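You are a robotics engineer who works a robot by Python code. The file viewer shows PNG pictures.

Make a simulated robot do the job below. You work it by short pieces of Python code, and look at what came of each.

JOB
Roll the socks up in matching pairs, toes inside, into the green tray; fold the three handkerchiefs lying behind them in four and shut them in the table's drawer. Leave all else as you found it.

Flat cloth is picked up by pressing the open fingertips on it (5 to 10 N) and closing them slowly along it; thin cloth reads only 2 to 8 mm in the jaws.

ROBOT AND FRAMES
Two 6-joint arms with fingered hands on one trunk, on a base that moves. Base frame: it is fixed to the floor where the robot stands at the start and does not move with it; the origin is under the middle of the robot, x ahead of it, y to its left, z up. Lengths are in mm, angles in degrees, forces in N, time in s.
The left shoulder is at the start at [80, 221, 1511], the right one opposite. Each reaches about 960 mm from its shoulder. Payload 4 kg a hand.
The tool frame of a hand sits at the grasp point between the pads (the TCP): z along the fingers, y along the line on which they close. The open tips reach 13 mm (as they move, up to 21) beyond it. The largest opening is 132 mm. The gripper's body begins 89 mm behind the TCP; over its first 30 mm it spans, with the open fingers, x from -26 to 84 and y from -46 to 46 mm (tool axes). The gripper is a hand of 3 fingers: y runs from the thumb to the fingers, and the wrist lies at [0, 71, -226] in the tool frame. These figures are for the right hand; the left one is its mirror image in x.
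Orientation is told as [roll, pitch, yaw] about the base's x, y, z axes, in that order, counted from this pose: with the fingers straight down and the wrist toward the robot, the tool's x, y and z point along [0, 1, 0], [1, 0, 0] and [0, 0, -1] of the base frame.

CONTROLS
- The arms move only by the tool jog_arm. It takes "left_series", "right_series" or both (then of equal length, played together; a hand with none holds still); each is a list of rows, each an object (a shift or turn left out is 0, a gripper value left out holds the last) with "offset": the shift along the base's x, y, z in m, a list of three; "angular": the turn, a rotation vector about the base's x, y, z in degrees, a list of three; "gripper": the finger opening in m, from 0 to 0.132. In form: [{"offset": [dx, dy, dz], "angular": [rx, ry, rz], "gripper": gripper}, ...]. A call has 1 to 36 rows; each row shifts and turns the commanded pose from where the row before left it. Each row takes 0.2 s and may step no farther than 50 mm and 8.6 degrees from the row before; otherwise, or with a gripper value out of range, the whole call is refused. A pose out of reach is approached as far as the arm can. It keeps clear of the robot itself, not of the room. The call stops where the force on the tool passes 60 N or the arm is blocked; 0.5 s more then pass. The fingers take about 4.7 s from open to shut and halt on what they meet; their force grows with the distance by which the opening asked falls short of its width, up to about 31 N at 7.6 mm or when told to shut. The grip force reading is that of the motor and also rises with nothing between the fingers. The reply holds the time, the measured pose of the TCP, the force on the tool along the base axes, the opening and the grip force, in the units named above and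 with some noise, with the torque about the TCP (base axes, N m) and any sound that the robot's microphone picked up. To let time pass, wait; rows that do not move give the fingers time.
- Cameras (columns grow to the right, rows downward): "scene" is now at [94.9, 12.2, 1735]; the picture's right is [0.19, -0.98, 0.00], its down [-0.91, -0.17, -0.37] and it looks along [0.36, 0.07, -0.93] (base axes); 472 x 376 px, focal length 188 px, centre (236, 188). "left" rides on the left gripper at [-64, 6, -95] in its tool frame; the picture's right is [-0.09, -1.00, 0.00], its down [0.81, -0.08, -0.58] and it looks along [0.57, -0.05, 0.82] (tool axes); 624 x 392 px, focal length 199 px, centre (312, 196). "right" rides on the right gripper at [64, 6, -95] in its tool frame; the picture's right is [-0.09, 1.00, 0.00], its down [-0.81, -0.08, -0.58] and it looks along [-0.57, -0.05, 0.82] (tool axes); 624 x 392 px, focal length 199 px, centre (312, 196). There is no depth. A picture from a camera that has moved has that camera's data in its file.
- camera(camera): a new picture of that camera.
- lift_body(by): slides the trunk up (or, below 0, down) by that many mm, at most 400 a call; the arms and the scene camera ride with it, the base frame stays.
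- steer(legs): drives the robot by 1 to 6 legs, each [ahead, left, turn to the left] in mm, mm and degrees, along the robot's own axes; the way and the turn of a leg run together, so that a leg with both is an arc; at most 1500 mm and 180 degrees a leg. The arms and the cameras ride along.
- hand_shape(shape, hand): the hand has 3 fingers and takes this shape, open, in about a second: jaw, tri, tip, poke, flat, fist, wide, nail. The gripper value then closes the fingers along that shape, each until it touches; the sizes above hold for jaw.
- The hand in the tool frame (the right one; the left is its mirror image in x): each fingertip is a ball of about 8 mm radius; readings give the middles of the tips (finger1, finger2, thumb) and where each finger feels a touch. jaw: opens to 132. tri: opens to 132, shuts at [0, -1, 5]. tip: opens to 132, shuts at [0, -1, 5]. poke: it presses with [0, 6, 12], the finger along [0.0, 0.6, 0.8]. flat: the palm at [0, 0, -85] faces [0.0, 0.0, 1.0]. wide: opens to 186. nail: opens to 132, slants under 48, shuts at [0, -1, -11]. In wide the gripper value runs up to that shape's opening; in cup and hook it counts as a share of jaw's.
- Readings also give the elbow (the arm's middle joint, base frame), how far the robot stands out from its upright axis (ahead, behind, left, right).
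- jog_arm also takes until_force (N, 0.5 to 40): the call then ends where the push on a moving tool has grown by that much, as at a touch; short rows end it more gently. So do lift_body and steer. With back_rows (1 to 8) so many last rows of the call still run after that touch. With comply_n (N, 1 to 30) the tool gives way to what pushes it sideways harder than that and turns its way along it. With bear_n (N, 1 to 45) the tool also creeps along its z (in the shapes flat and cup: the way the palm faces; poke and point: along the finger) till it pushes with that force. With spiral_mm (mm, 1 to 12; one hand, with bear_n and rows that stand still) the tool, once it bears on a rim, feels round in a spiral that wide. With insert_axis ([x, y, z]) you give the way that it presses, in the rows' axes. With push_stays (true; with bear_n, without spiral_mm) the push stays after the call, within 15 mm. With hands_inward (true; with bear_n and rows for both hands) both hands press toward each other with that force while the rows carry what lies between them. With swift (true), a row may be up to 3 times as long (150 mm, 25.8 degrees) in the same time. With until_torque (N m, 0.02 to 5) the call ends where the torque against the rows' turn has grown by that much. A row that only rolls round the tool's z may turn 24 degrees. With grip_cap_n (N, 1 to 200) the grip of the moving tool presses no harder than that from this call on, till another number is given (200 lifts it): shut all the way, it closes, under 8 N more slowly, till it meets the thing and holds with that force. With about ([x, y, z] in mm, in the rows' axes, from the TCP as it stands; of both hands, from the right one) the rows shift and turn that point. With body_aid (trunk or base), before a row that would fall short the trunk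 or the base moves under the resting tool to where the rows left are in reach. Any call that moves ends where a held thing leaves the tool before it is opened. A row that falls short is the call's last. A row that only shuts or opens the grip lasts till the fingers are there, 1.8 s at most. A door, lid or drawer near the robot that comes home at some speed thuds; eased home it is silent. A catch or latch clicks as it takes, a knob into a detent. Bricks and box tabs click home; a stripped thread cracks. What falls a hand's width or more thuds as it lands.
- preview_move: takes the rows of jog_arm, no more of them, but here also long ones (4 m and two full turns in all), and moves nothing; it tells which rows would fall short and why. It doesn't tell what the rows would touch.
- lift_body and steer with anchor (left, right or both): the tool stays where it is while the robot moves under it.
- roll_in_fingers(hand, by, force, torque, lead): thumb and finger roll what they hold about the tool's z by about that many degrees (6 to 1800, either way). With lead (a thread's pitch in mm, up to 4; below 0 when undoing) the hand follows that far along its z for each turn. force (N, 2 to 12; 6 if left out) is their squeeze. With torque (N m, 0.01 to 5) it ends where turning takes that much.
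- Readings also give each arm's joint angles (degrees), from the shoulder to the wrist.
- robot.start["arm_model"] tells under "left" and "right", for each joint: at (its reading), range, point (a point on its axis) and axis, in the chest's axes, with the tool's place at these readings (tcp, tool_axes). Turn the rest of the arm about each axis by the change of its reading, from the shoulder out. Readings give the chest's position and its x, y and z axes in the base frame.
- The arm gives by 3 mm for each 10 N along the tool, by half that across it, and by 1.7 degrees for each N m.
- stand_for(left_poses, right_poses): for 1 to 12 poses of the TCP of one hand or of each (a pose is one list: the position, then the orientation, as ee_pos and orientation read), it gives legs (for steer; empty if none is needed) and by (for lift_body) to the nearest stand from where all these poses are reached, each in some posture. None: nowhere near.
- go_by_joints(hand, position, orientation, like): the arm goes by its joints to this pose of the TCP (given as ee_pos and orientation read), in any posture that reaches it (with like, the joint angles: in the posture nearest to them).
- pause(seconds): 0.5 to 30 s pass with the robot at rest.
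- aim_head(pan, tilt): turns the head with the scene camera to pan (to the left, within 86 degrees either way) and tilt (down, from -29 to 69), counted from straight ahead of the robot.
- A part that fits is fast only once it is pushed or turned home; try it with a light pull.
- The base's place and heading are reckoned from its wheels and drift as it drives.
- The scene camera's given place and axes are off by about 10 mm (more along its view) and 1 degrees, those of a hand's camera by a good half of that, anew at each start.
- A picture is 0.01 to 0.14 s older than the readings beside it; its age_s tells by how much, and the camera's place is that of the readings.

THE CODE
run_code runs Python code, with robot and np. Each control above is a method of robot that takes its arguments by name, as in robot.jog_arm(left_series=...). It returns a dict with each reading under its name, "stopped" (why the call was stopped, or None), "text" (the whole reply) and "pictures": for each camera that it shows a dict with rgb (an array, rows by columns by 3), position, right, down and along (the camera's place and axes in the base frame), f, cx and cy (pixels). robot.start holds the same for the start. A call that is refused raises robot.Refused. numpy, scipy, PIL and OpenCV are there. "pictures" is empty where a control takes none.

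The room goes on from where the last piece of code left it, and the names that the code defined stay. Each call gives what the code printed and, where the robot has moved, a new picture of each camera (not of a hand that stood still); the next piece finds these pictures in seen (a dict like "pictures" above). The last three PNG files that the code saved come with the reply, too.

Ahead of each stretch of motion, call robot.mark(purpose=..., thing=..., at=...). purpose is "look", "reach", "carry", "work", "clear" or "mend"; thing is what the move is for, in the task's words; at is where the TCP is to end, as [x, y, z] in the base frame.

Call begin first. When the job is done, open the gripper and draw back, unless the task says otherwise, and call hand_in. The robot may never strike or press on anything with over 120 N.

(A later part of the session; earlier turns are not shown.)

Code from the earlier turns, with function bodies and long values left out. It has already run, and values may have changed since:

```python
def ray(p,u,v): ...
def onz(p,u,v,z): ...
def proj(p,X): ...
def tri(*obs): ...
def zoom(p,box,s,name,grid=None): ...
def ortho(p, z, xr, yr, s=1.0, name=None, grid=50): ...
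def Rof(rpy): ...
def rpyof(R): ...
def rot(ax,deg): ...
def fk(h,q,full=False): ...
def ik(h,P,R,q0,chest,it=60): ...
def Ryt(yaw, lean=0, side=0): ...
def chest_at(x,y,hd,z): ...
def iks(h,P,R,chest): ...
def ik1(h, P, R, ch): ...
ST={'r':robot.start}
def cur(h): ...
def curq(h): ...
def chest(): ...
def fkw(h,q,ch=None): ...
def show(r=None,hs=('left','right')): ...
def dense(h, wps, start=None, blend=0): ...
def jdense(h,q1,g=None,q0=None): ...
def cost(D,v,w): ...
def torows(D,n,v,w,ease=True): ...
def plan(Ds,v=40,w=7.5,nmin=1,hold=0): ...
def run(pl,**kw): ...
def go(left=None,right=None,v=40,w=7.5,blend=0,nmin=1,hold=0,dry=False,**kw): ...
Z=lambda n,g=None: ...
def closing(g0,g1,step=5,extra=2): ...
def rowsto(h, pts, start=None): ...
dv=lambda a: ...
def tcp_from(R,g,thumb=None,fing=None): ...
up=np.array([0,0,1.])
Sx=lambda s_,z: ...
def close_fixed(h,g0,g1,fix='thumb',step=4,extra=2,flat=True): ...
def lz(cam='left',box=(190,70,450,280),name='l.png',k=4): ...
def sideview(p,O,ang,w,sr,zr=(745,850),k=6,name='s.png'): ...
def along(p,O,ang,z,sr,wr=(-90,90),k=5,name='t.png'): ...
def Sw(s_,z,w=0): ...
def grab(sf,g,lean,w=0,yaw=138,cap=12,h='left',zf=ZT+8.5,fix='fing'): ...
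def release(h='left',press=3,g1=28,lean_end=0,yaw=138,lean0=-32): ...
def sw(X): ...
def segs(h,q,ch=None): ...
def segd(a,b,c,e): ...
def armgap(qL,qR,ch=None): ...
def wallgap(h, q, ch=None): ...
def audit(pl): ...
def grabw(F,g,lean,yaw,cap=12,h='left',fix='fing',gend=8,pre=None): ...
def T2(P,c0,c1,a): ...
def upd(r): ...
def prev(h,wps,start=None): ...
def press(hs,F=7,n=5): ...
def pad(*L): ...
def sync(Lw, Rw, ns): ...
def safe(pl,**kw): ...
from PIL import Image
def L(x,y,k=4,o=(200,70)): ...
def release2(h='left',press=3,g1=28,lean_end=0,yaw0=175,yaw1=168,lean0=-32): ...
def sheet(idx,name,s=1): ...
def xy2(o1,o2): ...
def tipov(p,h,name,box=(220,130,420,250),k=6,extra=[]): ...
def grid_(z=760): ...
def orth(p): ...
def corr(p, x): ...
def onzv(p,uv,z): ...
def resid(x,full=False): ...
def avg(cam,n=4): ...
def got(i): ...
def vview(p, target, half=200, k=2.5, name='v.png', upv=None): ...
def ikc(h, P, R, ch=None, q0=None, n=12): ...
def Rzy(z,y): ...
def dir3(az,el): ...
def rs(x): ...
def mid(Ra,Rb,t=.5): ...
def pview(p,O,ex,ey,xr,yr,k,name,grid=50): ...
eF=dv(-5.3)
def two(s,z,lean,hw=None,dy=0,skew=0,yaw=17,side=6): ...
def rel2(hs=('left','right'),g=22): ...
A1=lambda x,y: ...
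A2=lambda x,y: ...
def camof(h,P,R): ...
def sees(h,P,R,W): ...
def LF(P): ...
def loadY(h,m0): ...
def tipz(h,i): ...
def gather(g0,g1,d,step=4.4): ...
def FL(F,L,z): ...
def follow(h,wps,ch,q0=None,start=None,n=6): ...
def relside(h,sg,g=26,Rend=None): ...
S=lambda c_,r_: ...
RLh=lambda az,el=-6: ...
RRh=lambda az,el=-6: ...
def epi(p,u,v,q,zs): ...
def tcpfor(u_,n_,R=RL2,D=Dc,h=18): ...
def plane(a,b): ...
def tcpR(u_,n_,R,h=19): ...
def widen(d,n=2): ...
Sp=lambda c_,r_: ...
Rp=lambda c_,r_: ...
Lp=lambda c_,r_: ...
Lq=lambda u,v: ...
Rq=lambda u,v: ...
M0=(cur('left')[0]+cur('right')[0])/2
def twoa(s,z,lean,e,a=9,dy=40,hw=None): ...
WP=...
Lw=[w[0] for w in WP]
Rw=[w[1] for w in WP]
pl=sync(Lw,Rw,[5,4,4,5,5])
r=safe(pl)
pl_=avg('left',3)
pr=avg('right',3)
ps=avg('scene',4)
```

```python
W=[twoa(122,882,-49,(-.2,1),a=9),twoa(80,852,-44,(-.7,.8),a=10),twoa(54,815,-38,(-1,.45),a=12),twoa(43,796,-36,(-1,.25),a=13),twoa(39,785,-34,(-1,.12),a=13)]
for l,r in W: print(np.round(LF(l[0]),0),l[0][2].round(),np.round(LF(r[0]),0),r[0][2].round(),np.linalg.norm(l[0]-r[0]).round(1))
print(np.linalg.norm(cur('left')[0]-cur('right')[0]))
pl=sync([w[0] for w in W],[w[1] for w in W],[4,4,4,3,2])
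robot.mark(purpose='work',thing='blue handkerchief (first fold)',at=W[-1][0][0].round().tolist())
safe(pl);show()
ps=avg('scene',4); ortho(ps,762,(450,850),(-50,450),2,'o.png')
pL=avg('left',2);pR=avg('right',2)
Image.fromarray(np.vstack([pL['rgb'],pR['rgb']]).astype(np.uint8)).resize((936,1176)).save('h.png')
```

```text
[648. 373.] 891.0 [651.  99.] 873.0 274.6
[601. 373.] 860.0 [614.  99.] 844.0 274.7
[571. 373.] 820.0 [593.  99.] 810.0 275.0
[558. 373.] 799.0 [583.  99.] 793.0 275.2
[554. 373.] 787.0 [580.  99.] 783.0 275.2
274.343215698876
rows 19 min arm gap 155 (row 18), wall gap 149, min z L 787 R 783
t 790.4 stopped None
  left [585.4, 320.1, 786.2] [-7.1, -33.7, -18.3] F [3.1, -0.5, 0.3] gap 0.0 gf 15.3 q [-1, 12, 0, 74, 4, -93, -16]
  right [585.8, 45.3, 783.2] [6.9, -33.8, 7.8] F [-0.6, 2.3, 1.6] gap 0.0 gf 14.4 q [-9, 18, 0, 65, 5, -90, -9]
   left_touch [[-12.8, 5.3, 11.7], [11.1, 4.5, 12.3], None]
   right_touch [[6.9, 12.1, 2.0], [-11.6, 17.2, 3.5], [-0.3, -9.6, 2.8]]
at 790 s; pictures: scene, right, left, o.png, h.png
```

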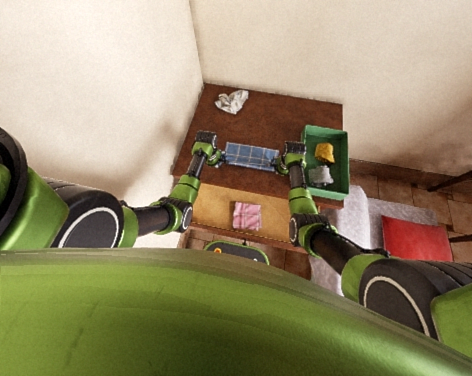

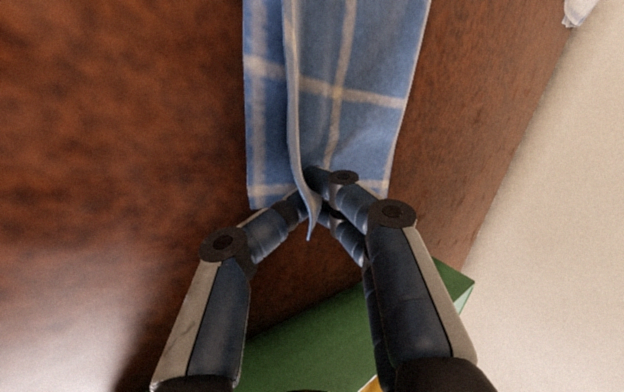

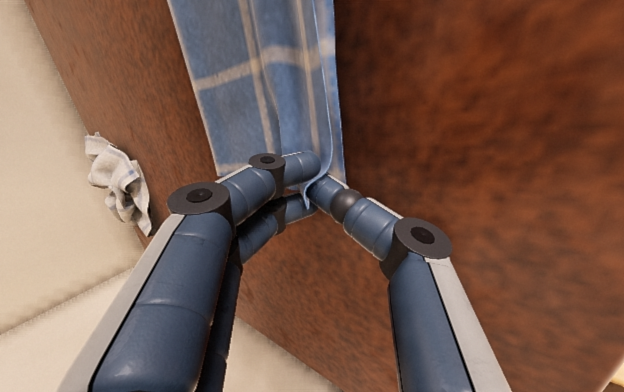

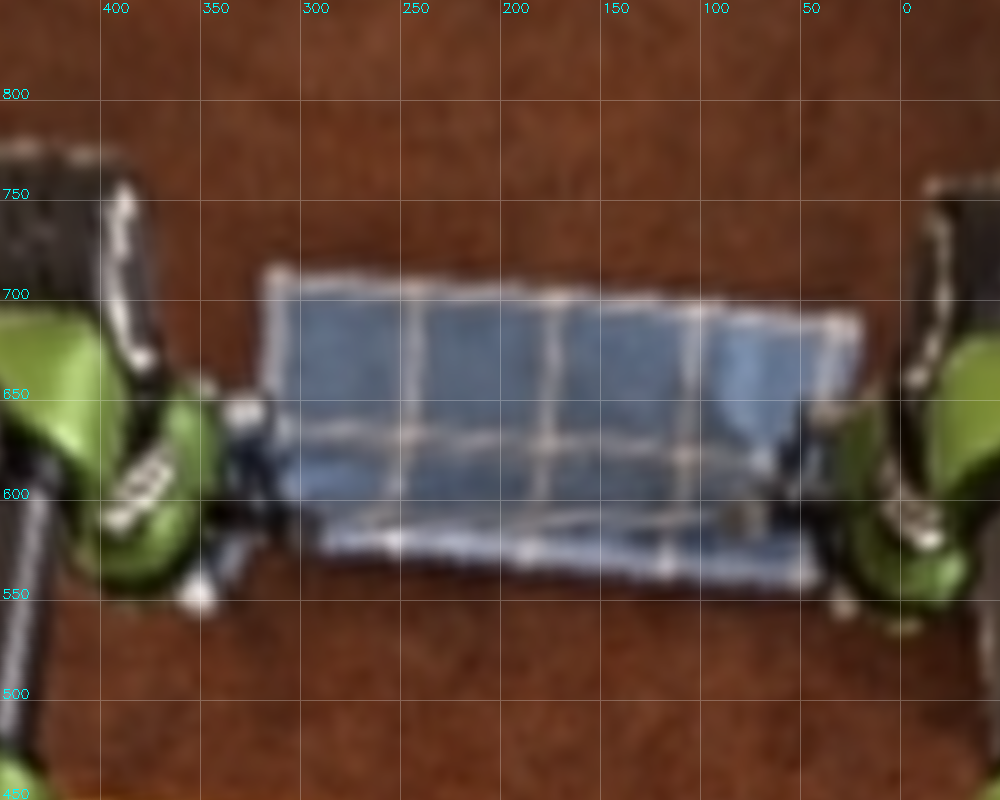

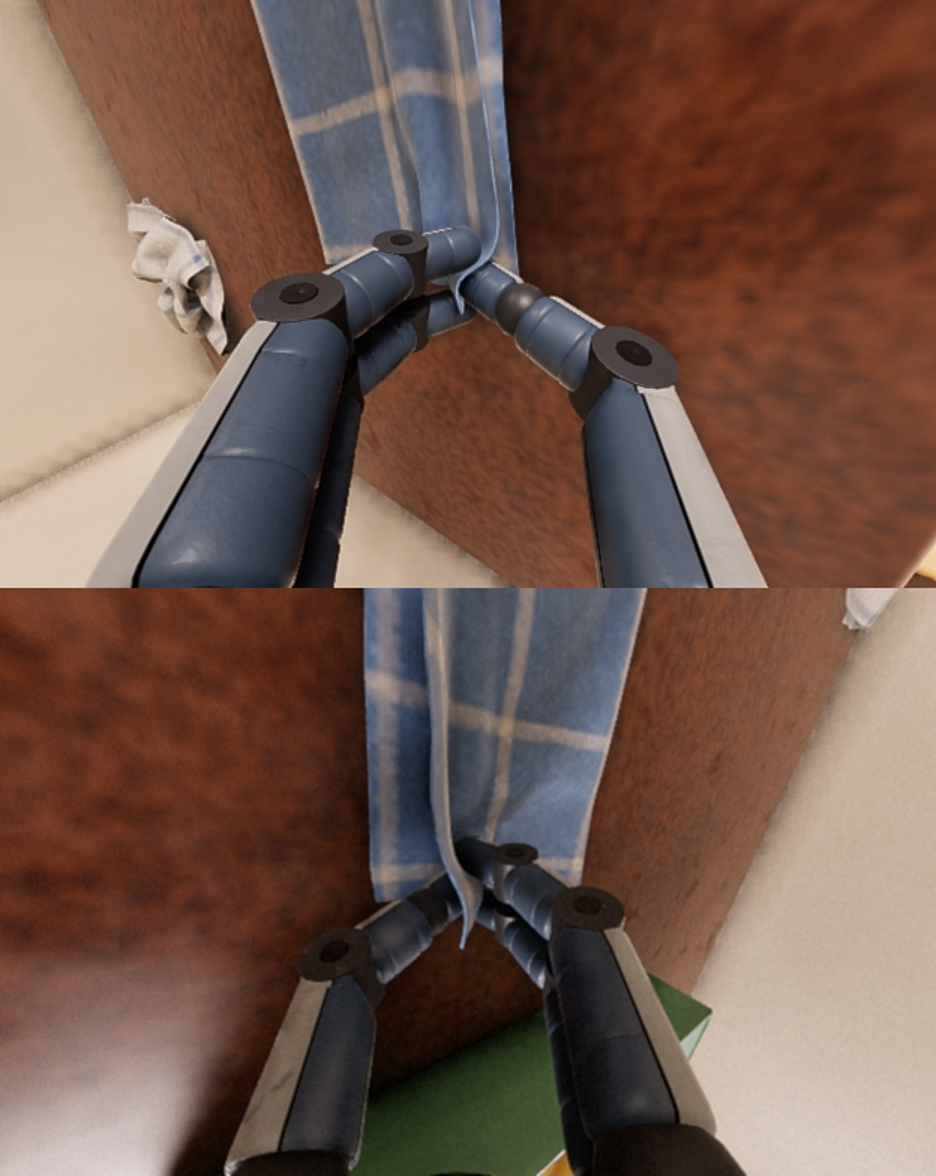

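```python
robot.mark(purpose='clear',thing='blue handkerchief',at=(cur('left')[0]+[-30,30,64]).round().tolist())
rel2();show()
ps=avg('scene',4); ortho(ps,762,(450,850),(-50,450),2,'o.png')
pL=avg('left',2);pR=avg('right',2)
a=ortho(pL,763,(500,780),(100,400),2.5,'ol.png');b=ortho(pR,763,(500,780),(-20,280),2.5,'or.png')
```

```text
t 792.1 stopped None
  left [556.2, 351.5, 850.2] [-7.1, -33.7, -18.3] F [3.0, 0.6, -0.2] gap 22.9 gf 0.2 q [3, 6, 0, 92, 4, -106, -19]
  right [551.6, 20.7, 847.1] [6.8, -33.8, 7.9] F [-1.0, 0.9, 0.9] gap 23.5 gf 0.1 q [-6, 11, 0, 86, 4, -103, -11]
   left_touch [[-12.8, 5.3, 11.7], [11.1, 4.5, 12.3], None]
   right_touch [[6.9, 12.1, 2.0], [-11.6, 17.2, 3.5], [-0.3, -9.6, 2.8]]
at 792 s; pictures: scene, right, left, o.png, ol.png, or.png
```

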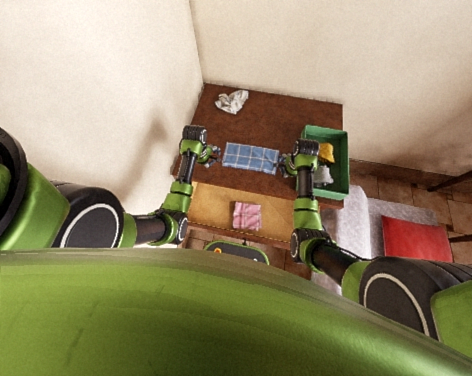

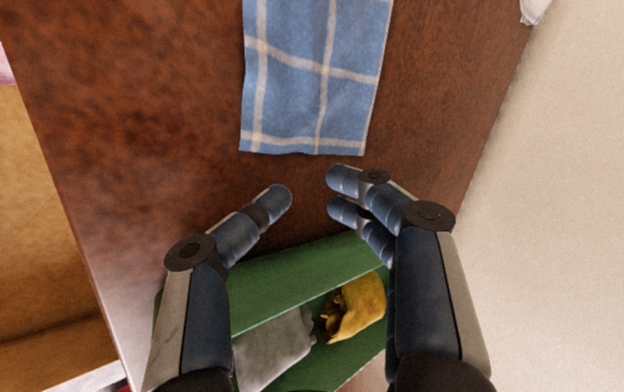

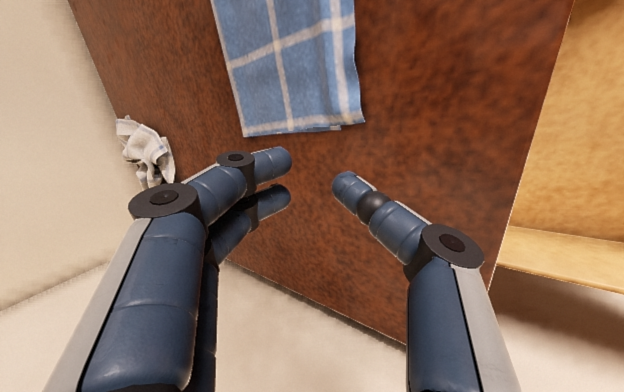

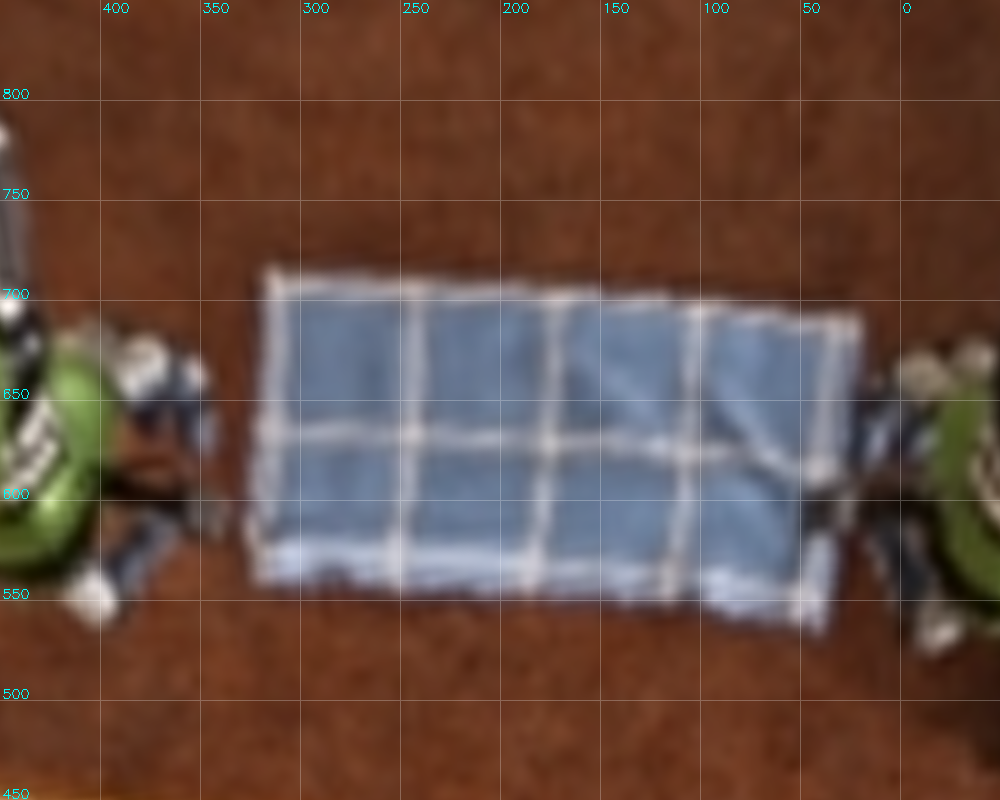

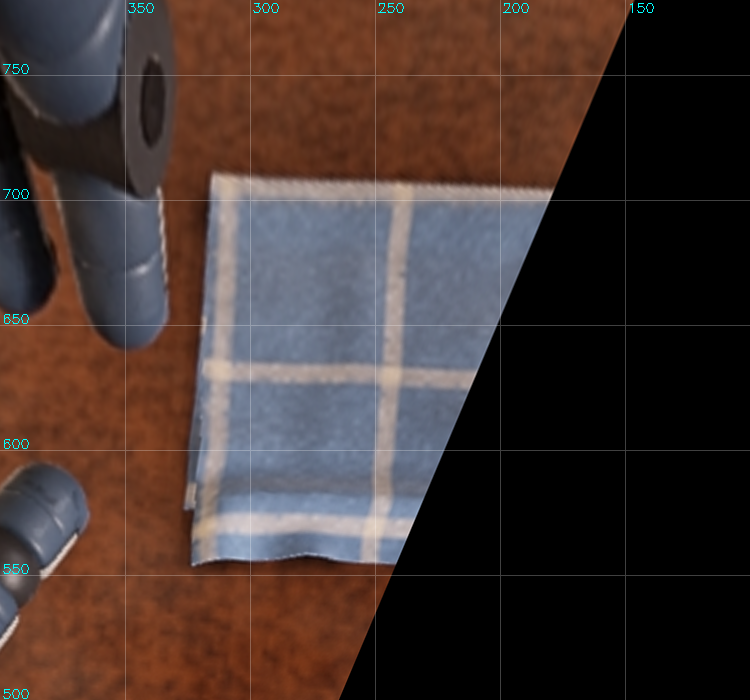

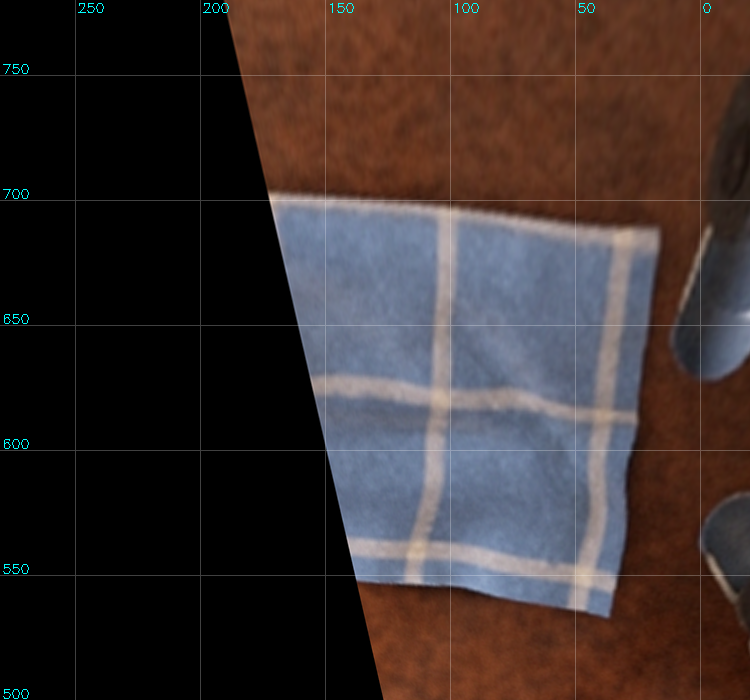

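```python
print(chest())
Pm=np.array([630,173.5,777.]);Rm=Ryt(85.8,0.3,0)
Rpin=Ryt(-100,18,-20);pin=np.array([616,50,0.]);Ppin=pin-Rpin@np.array([-12,3,3.7]);Ppin[2]=773
print(Ppin)
import copy
def chz(dz,dx=0,dy=0):
    c=copy.deepcopy(chest())
    if isinstance(c,tuple): return (c[0]+np.array([dx,dy,dz]),)+tuple(c[1:])
    return c+np.array([dx,dy,dz])
for dz in (0,-65,-125,-145,-165):
    print(dz,follow('left',[(np.array([600,260,870.]),mid(cur('left')[1],Rm,.6)),(Pm+up*50,Rm),(Pm,Rm),(Pm+up*170,Rm)],chz(dz)))
    print('   ',follow('right',[(np.array([590,30,860.]),mid(cur('right')[1],Rpin,.6)),(Ppin+up*40,Rpin),(Ppin,Rpin)],chz(dz)))
```

```text
(array([ -16.9,  209.5, 1436. ]), array([[ 9.95e-01,  9.99e-02,  2.30e-03],
       [-9.99e-02,  9.95e-01, -1.00e-04],
       [-2.30e-03, -2.00e-04,  1.00e+00]]))
[625.9043973   49.98977072 773.        ]
0 [([-7, 22, 0, 74, 30, -103, 58], True, 5), ([-12, 36, 0, 42, 41, -73, 93], True, 16), ([-12, 45, 0, 17, 46, -60, 80], False, 15), ([-12, 33, 0, 68, 39, -90, 107], True, 25)]
    [([0, 19, 0, 73, 42, -97, 42], True, 10), ([1, 22, 0, 56, 62, -70, 64], True, 22), ([1, 26, 0, 42, 66, -66, 55], True, 40)]
-65 [([-7, 23, 0, 84, 32, -112, 64], False, 0), ([-12, 33, 0, 59, 39, -83, 102], True, 7), ([-12, 35, 0, 47, 41, -75, 95], True, 33), ([-12, 35, 0, 75, 39, -97, 113], True, 18)]
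    [([0, 19, 0, 84, 44, -105, 50], True, 0), ([1, 19, 0, 71, 59, -77, 75], True, 14), ([1, 21, 0, 62, 61, -73, 68], True, 39)]
-125 [([-7, 25, 0, 90, 34, -115, 69], False, 0), ([-12, 33, 0, 68, 39, -91, 108], True, 0), ([-12, 33, 0, 60, 39, -84, 103], True, 25), ([-12, 38, 0, 80, 40, -104, 119], True, 11)]
    [([0, 21, 0, 91, 46, -112, 57], False, 0), ([1, 19, 0, 81, 57, -82, 84], True, 8), ([1, 19, 0, 75, 58, -78, 78], True, 34)]
-145 [([-7, 26, 0, 92, 35, -115, 71], False, 0), ([-12, 34, 0, 71, 39, -93, 110], False, 0), ([-12, 33, 0, 64, 39, -87, 105], True, 23), ([-12, 40, 0, 82, 41, -106, 120], True, 9)]
    [([0, 21, 0, 94, 47, -114, 59], False, 0), ([1, 20, 0, 84, 57, -84, 87], True, 6), ([1, 19, 0, 78, 58, -80, 81], True, 32)]
-165 [([-7, 28, 0, 94, 36, -115, 73], False, 0), ([-12, 35, 0, 73, 39, -95, 112], False, 0), ([-12, 33, 0, 67, 39, -89, 107], True, 21), ([-12, 41, 0, 83, 41, -107, 122], True, 8)]
    [([0, 23, 0, 96, 48, -115, 61], False, 0), ([1, 20, 0, 87, 57, -85, 89], True, 4), ([1, 19, 0, 81, 57, -82, 84], True, 30)]
at 792 s; pictures: none, as the robot has not moved
```

```python
RL0=cur('left')[1];RR0=cur('right')[1]
Lw=[(np.array([600,290,868.]),Ryt(20,-12,3),88),(Pm+up*100,Rm,88)]
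Rw=[(np.array([590,25,862.]),mid(RR0,Rpin,.5),0),(Ppin+[0,-5,95],Rpin,0)]
print(follow('left',[w[:2] for w in Lw],chest()));print(follow('right',[w[:2] for w in Rw],chest()))
pl=go(left=Lw,right=Rw,blend=30,dry=True);audit(pl)
```

```text
[([-6, 27, 0, 67, 19, -115, 36], False, 0), ([-12, 34, 0, 55, 40, -81, 100], True, 3)]
[([0, 19, 0, 74, 36, -101, 34], True, 10), ([1, 20, 0, 69, 60, -76, 73], True, 17)]
plan left n 16 margin 0 bad rows [4, 5] [-12.  34.   0.  55.  40. -81. 100.]
left hand would fall short: row 6 (row 6: joint 5 at its end (1 is at the shoulder); short by 12.0 mm and 8.0 degrees; another posture of the arm reaches the last pose; with body_aid the robot looks for a place from which the rows are in reach)
left fingertips at the last pose, as now bent (base frame): [[644.0, 191.0, 872.0], [620.0, 193.0, 872.0], [629.0, 153.0, 873.0]]
right fingertips at the last pose, as now bent (base frame): [[638.0, 26.0, 862.0], [615.0, 30.0, 854.0], [628.0, 65.0, 870.0]]
rows 16 min arm gap 52 (row 15), wall gap 149, min z L 852 R 848
at 792 s; pictures: scene
```

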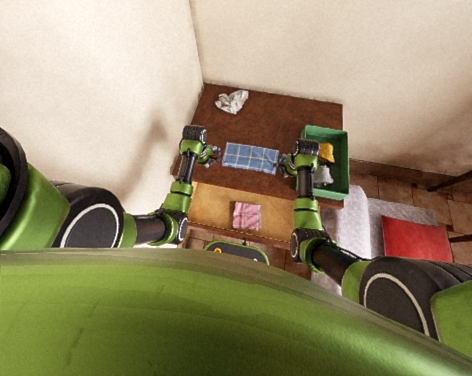

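```python
def Rtl(yaw,tilt,az=-5.3):
    # vertical hand with tool y at yaw, wrist tilted by 'tilt' toward the robot (opposite az)
    return rot(dv(az+90),-tilt)@Ryt(yaw,0,0)
print(np.round(Rtl(0,30,0)[:,2],2))
best=[]
for yaw in (20,35,50,65):
  for t in (12,18,25,30):
    for P in ([605,270,866],[615,240,868]):
        o=follow('left',[(np.array(P,float),Rtl(yaw,t)),(Pm+up*92,Rm)],chest(),n=8)
        best.append((min(x[2] for x in o),all(x[1] for x in o),yaw,t,P,o))
best.sort(key=lambda x:-x[0])
for b in best[:5]:print(b)
```

```text
[ 0.5  -0.   -0.87]
(9, True, 20, 30, [605, 270, 866], [([-8, 16, 0, 82, 17, -102, 32], True, 9), ([-12, 34, 0, 54, 40, -80, 99], True, 14)])
(9, True, 20, 30, [615, 240, 868], [([-11, 19, 0, 78, 17, -100, 35], True, 9), ([-12, 34, 0, 54, 40, -80, 99], True, 16)])
(9, True, 35, 30, [605, 270, 866], [([-6, 14, 0, 83, 25, -96, 43], True, 9), ([-12, 34, 0, 54, 40, -80, 99], True, 20)])
(9, True, 35, 30, [615, 240, 868], [([-10, 17, 0, 80, 25, -94, 46], True, 9), ([-12, 34, 0, 54, 40, -80, 99], True, 21)])
(9, True, 50, 25, [615, 240, 868], [([-8, 18, 0, 78, 32, -91, 59], True, 9), ([-12, 34, 0, 54, 40, -80, 99], True, 25)])
at 792 s; pictures: none, as the robot has not moved
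```

```python
Lw=[(np.array([615,245,868.]),Rtl(48,24),88),(Pm+up*94,Rm,88)]
Rw=[(np.array([590,25,862.]),mid(RR0,Rpin,.5),0),(Ppin+[0,-3,92],Rpin,0)]
robot.mark(purpose='reach',thing='blue handkerchief (middle of the strip)',at=Pm.round().tolist())
Ds={'left':dense('left',Lw,blend=30),'right':dense('right',Rw,blend=30)}
safe(plan(Ds))
upd(robot.lift_body(by=-65));show();print(chest()[0])
pL=avg('left',3);pR=avg('right',2)
ortho(pL,764,(500,780),(20,340),2.5,'ol.png');ortho(pR,764,(500,780),(-20,280),2.5,'or.png')
print([tipz('left',i) for i in range(3)],[tipz('right',i) for i in range(3)])
```

```text
rows 16 min arm gap 50 (row 15), wall gap 146, min z L 851 R 848
t 797.3 stopped None
  left [630.4, 173.1, 806.9] [-0.2, 0.1, 85.9] F [0.5, -0.4, 0.4] gap 88.0 gf 0.0 q [-12, 33, 0, 56, 39, -80, 100]
  right [626.2, 46.7, 800.5] [21.3, 16.7, -93.7] F [-0.6, 0.9, 1.3] gap 0.0 gf 2.8 q [1, 19, 0, 70, 59, -76, 73]
   left_touch [[-12.8, 5.3, 11.7], [11.1, 4.5, 12.3], None]
   right_touch [[6.9, 12.1, 2.0], [-11.6, 17.2, 3.5], [-0.3, -9.6, 2.8]]
[ -15.8  208.8 1371.4]
[array([646.1, 223.9, 801.2]), array([622.6, 226.2, 801.9]), array([626.2, 119.2, 803.6])] [array([638.1,  40.5, 799.6]), array([615.7,  45.7, 790.4]), array([628.8,  52. , 798. ])]
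at 798 s; pictures: scene, right, left, ol.png, or.png
```

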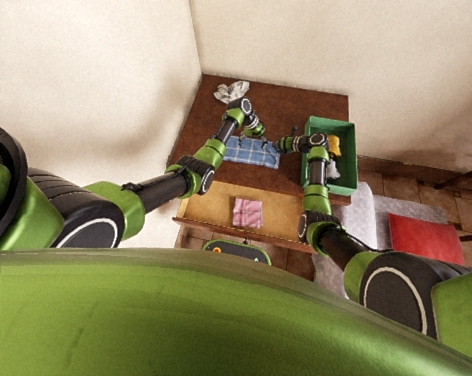

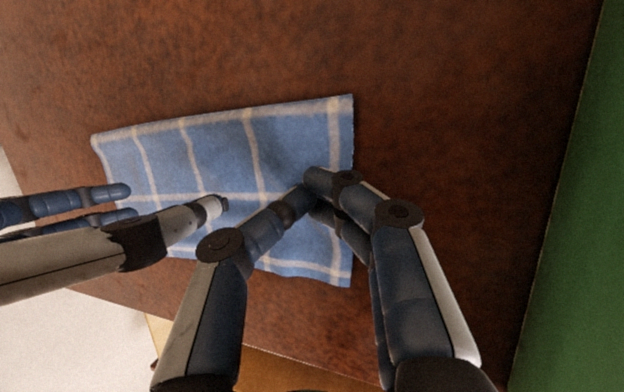

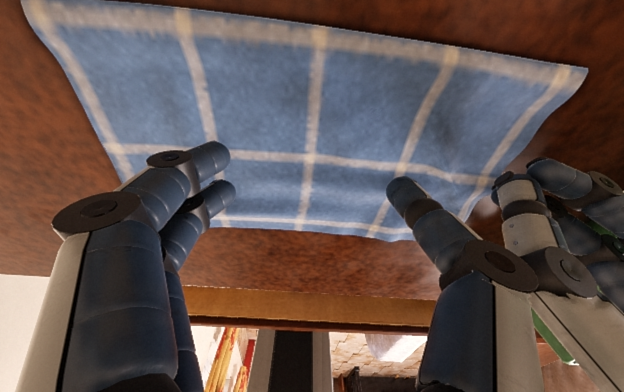

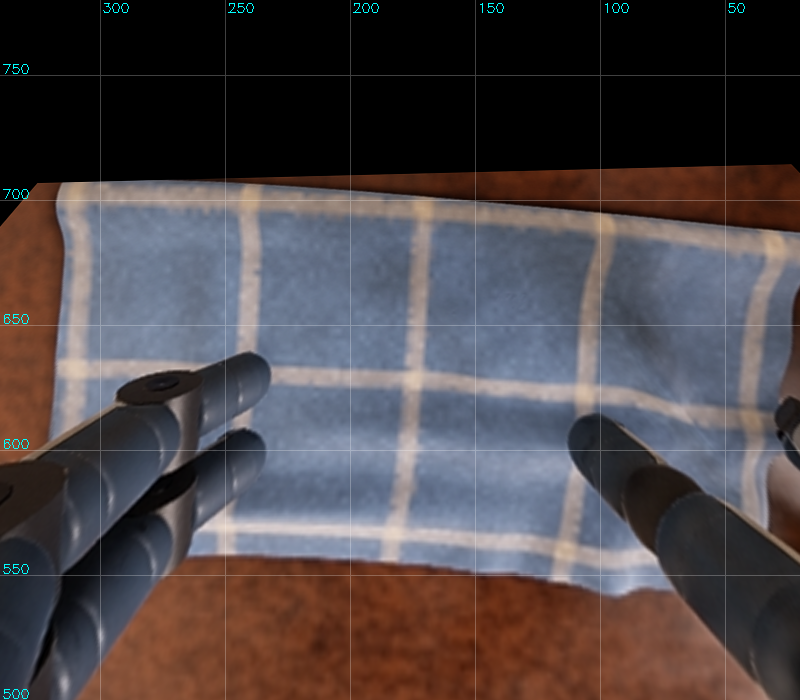

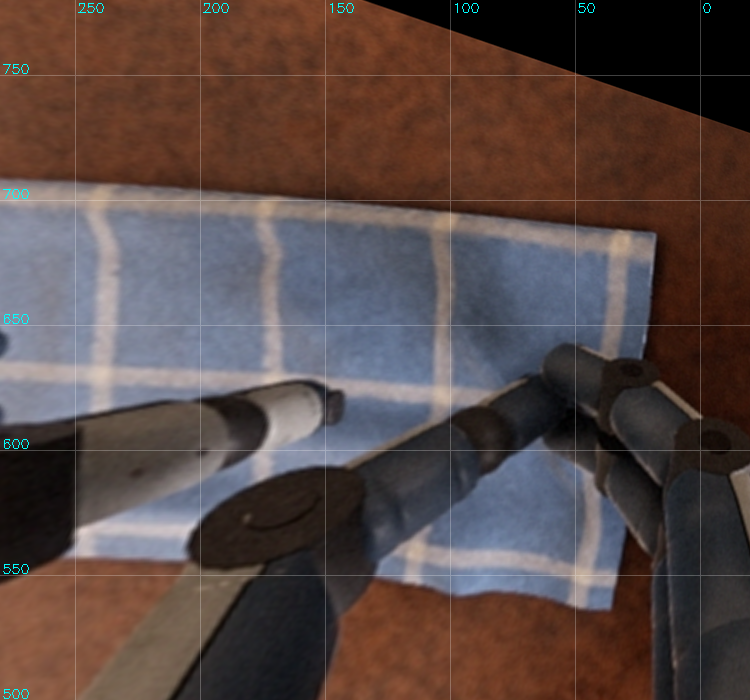

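```python
r=ST['r'];mL0=np.array(r['left_moment']);fL0=np.array(r['left_wrist_force']);fR0=np.array(r['right_wrist_force'])
print('t',r['time'],cur('left')[0],cur('right')[0])
Pm=np.array([630,175,777.])
robot.mark(purpose='reach',thing='blue handkerchief (middle of the strip)',at=Pm.round().tolist())
pl=sync([(Pm+up*6,Rm),(Pm,Rm)],[(Ppin+[0,1,6],Rpin),(Ppin+[0,1,0],Rpin)],[2,1])
run(pl);show()
print([tipz('left',i) for i in range(3)],[tipz('right',i) for i in range(3)])
```

```text
t 797.3 [630.4 173.1 806.9] [626.2  46.7 800.5]
t 799.7 stopped None
  left [629.9, 174.9, 776.3] [-0.2, 0.5, 85.9] F [0.5, -0.5, 0.4] gap 88.0 gf 0.1 q [-12, 34, 0, 49, 41, -76, 95]
  right [626.4, 49.6, 775.7] [20.9, 17.2, -93.5] F [0.2, -1.1, 9.3] gap 0.0 gf 15.4 q [1, 20, 0, 63, 61, -74, 69]
   left_touch [[-12.8, 5.3, 11.7], [11.1, 4.5, 12.3], None]
   right_touch [[6.9, 12.1, 2.0], [-11.6, 17.2, 3.5], [-0.3, -9.6, 2.8]]
[array([645.6, 225.7, 770.2]), array([622.1, 227.9, 770.9]), array([625.7, 120.9, 773.4])] [array([638.5,  45.5, 775.2]), array([616.4,  50.9, 768.9]), array([627.1,  51.8, 774. ])]
at 800 s; pictures: scene, right, left
```

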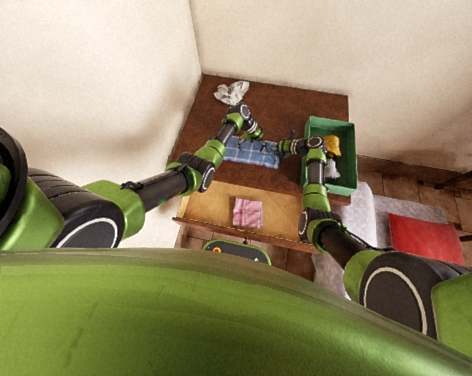

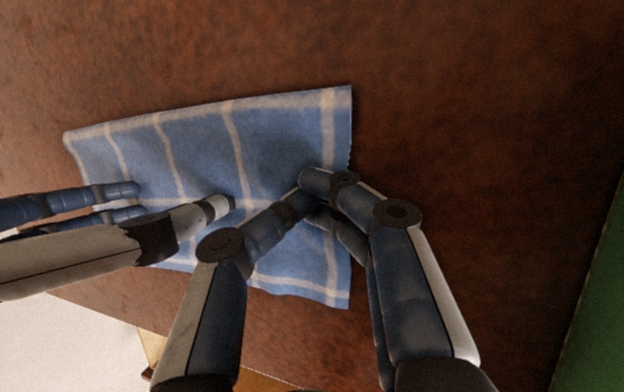

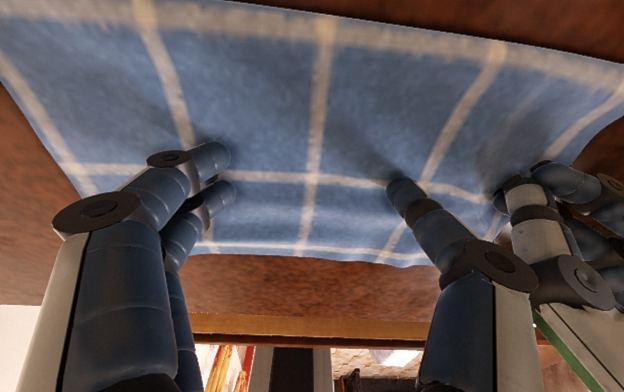

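```python
robot.mark(purpose='work',thing='blue handkerchief (pinch up the middle)',at=[628,146,774])
press(['left'],8);print('load',loadY('left',mL0));show(hs=['left'])
dd=-cur('left')[1][:,1]*[1,1,0];dd/=np.linalg.norm(dd)
upd(robot.jog_arm(left_series=gather(88,30,dd),bear_n=8,grip_cap_n=20));show()
print('load',loadY('left',mL0),[tipz('left',i) for i in range(3)])
pL=avg('left',3);pR=avg('right',2)
zoom(pL,(150,0,480,300),3,'zl.png');zoom(pR,(40,60,400,320),3,'zr.png')
```

```text
load (9.0, array([-3., 50.]))
t 800.9 stopped None
  left [629.9, 174.2, 774.3] [0.0, -0.2, 85.8] F [-1.6, -1.0, 9.0] gap 87.6 gf 0.1 q [-12, 35, 0, 47, 40, -75, 95]
   left_touch [[-12.8, 5.3, 11.7], [11.1, 4.5, 12.3], None]
   right_touch [[6.9, 12.1, 2.0], [-11.6, 17.2, 3.5], [-0.3, -9.6, 2.8]]
t 804.4 stopped None
  left [626.5, 145.0, 771.8] [0.1, 0.3, 85.6] F [0.3, -0.1, 4.5] gap 19.6 gf 4.2 q [-15, 37, 0, 44, 41, -72, 96]
  right [625.8, 49.9, 775.7] [20.8, 17.2, -93.4] F [0.4, -0.6, 8.4] gap 0.0 gf 14.9 q [1, 20, 0, 63, 61, -74, 69]
   left_touch [[-12.8, 5.3, 11.7], [11.1, 4.5, 12.3], None]
   right_touch [[6.9, 12.1, 2.0], [-11.6, 17.2, 3.5], [-0.3, -9.6, 2.8]]
load (4.5, array([-4.,  7.])) [array([639. , 155.2, 769. ]), array([615. , 156.4, 770.3]), array([625.2, 133.9, 771. ])]
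at 805 s; pictures: scene, left, zl.png, zr.png
```

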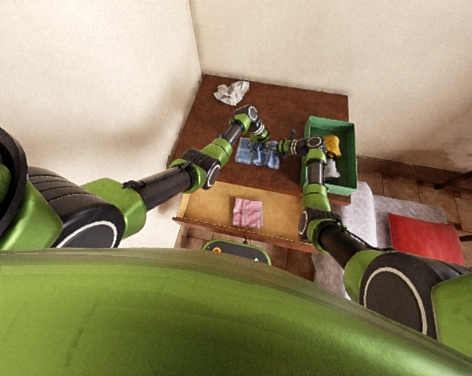

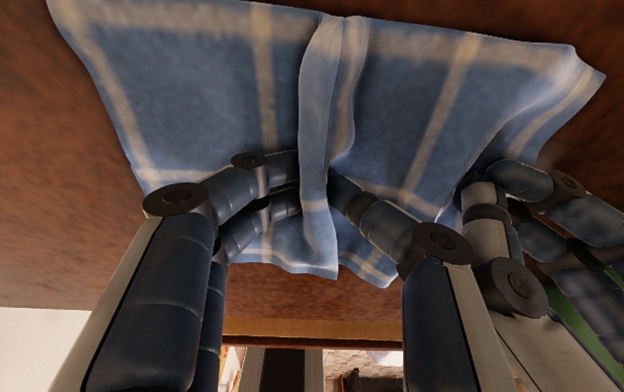

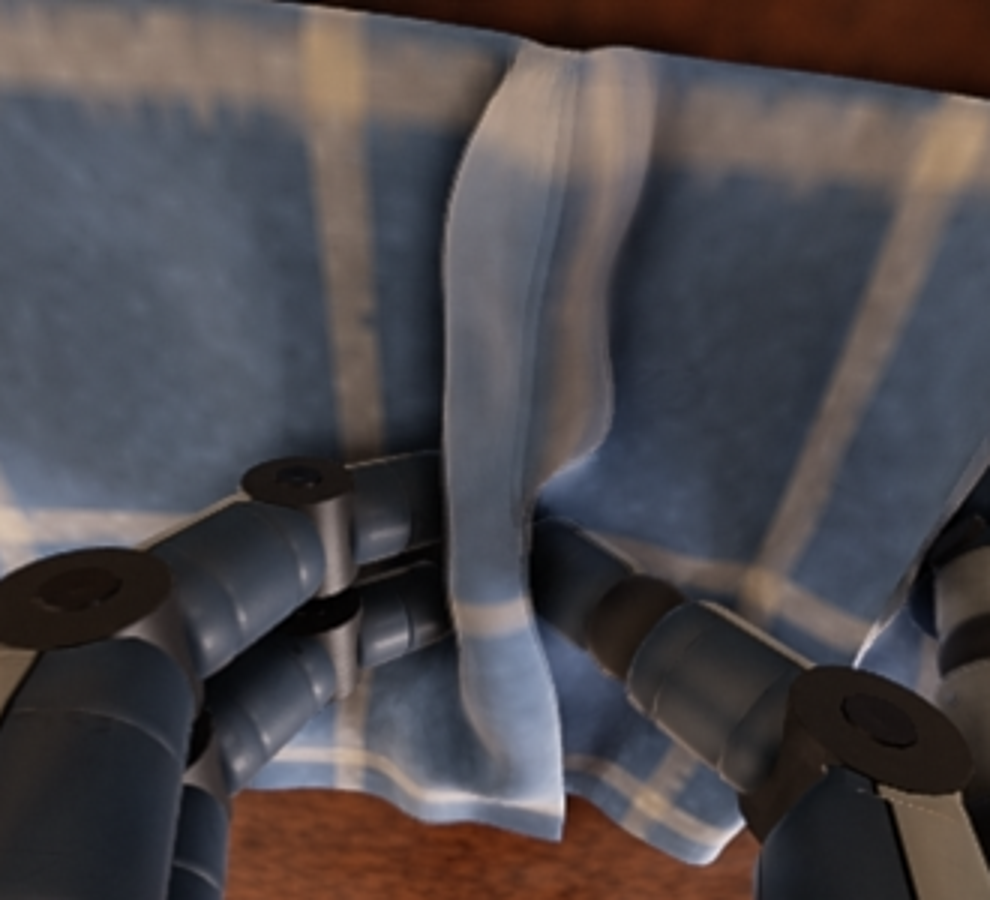

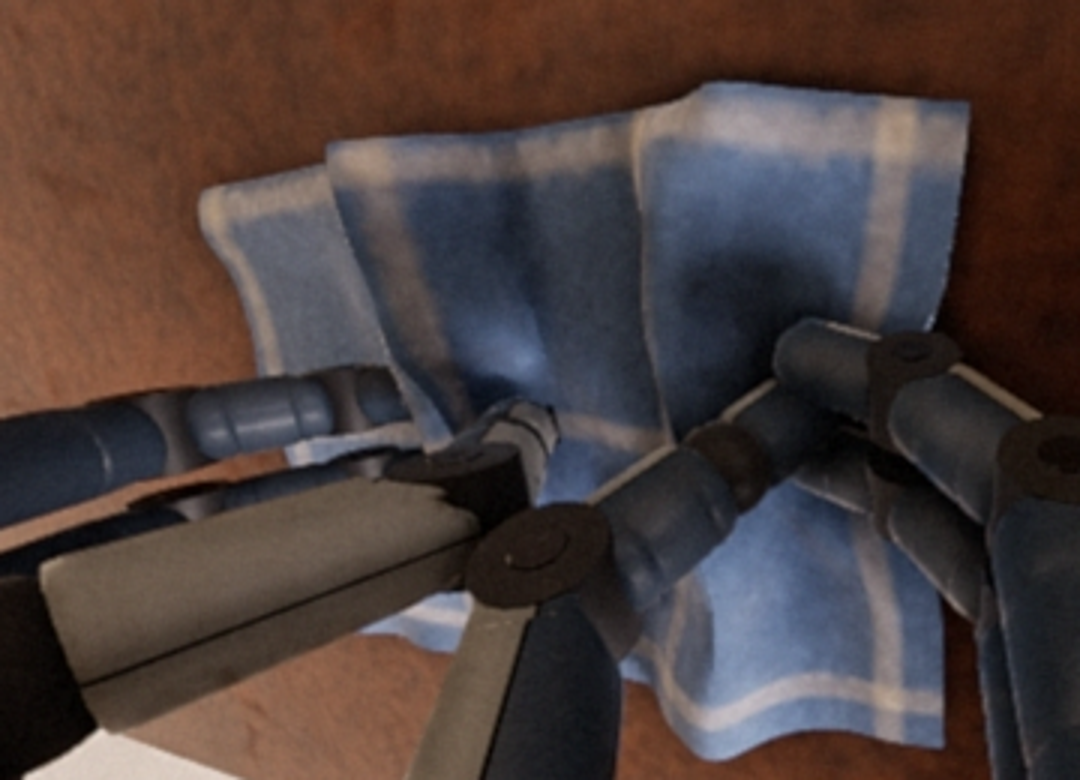

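```python
ortho(pL,764,(500,780),(0,320),3,'ol.png');ortho(pR,764,(500,780),(-20,280),3,'or.png')
ps=avg('scene',4); ortho(ps,763,(480,780),(-20,340),2.5,'o.png')
```

```text
at 805 s; pictures: ol.png, or.png, o.png
```

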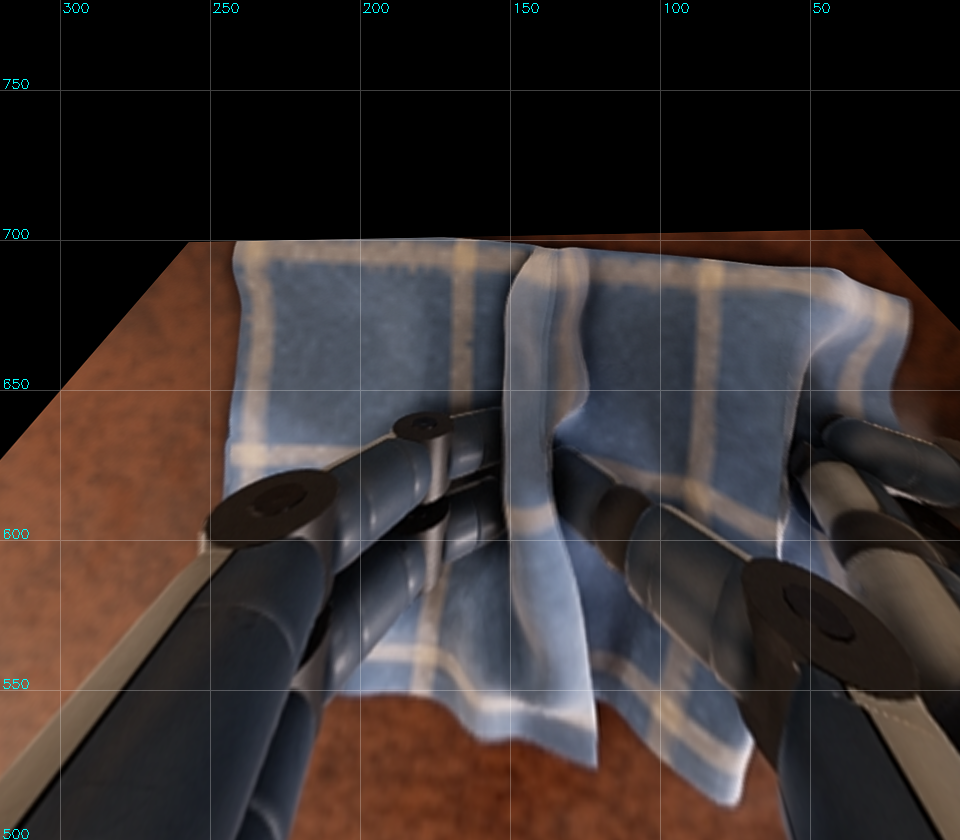

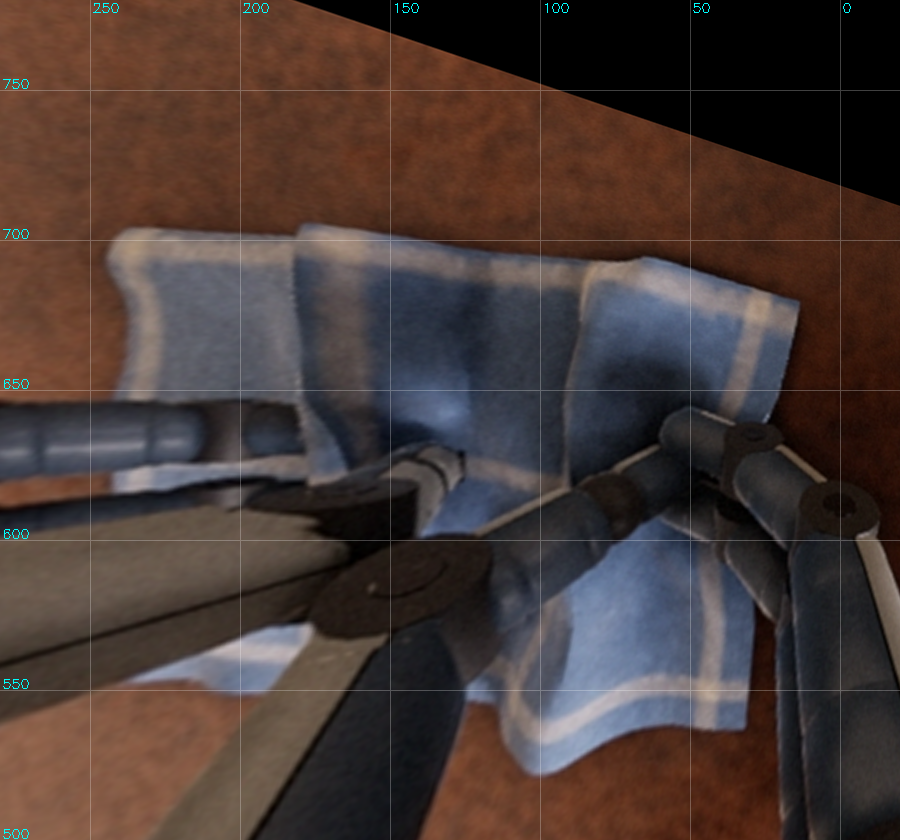

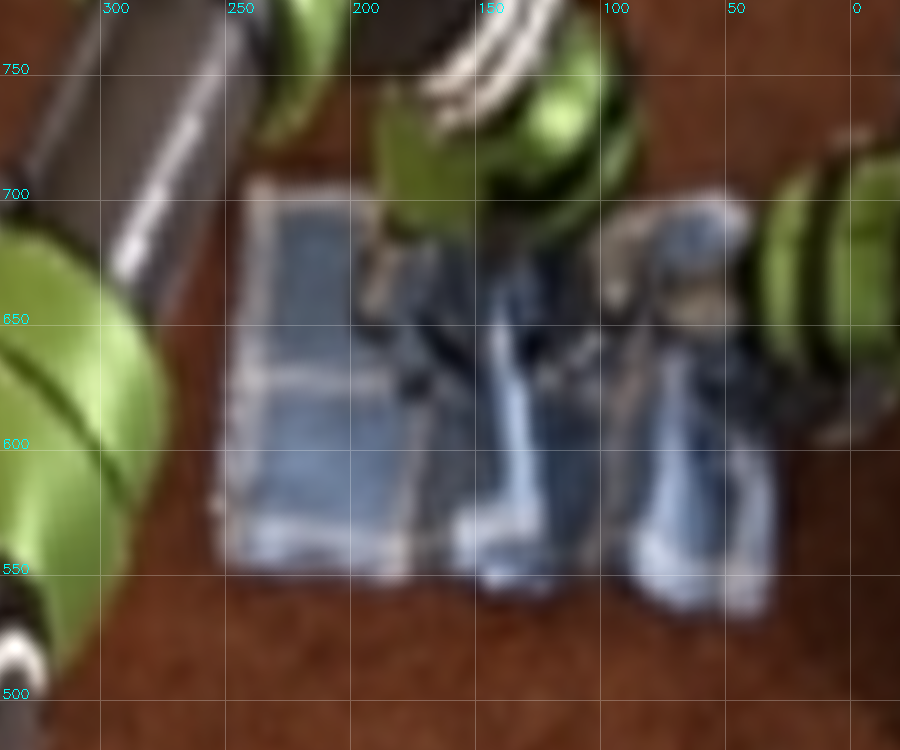

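```python
robot.mark(purpose='mend',thing='blue handkerchief (centre the pinch)',at=[626,136,783])
P0,R0_=cur('left')
Rn=Ryt(85.8,-2.5,0)
rows=rowsto('left',[(P0+[0,0,5],mid(R0_,Rn,.1),30),(P0+[0,-1,10],mid(R0_,Rn,.3),35),(P0+[-.3,-4,12],mid(R0_,Rn,.6),41),(P0+[-.5,-7,12],mid(R0_,Rn,.9),47),(P0+[-.7,-9,12],Rn,52),(P0+[-.7,-9,12],Rn,52)])
upd(robot.jog_arm(left_series=rows));show()
print([tipz('left',i) for i in range(3)])
pL=avg('left',3);pR=avg('right',2)
ortho(pL,764,(500,720),(0,300),3,'ol.png');zoom(pL,(100,0,560,300),2.2,'zl.png');zoom(pR,(40,60,400,320),3,'zr.png')
```

```text
t 806.5 stopped None
  left [629.9, 139.9, 783.4] [0.5, -1.5, 86.8] F [9.3, 10.8, 1.4] gap 55.4 gf 0.0 q [-16, 38, 0, 44, 38, -73, 100]
  right [624.3, 47.4, 776.0] [21.4, 18.1, -92.8] F [-7.9, -10.9, 8.2] gap 0.0 gf 14.7 q [1, 20, 0, 63, 62, -74, 68]
   left_touch [None, None, [6.8, -62.9, -42.8]]
   right_touch [None, None, [8.7, -43.0, -37.6]]
[array([643.2, 172. , 779.2]), array([620.3, 173.5, 779.7]), array([628. , 102.5, 777.9])]
at 807 s; pictures: scene, left, ol.png, zl.png, zr.png
```

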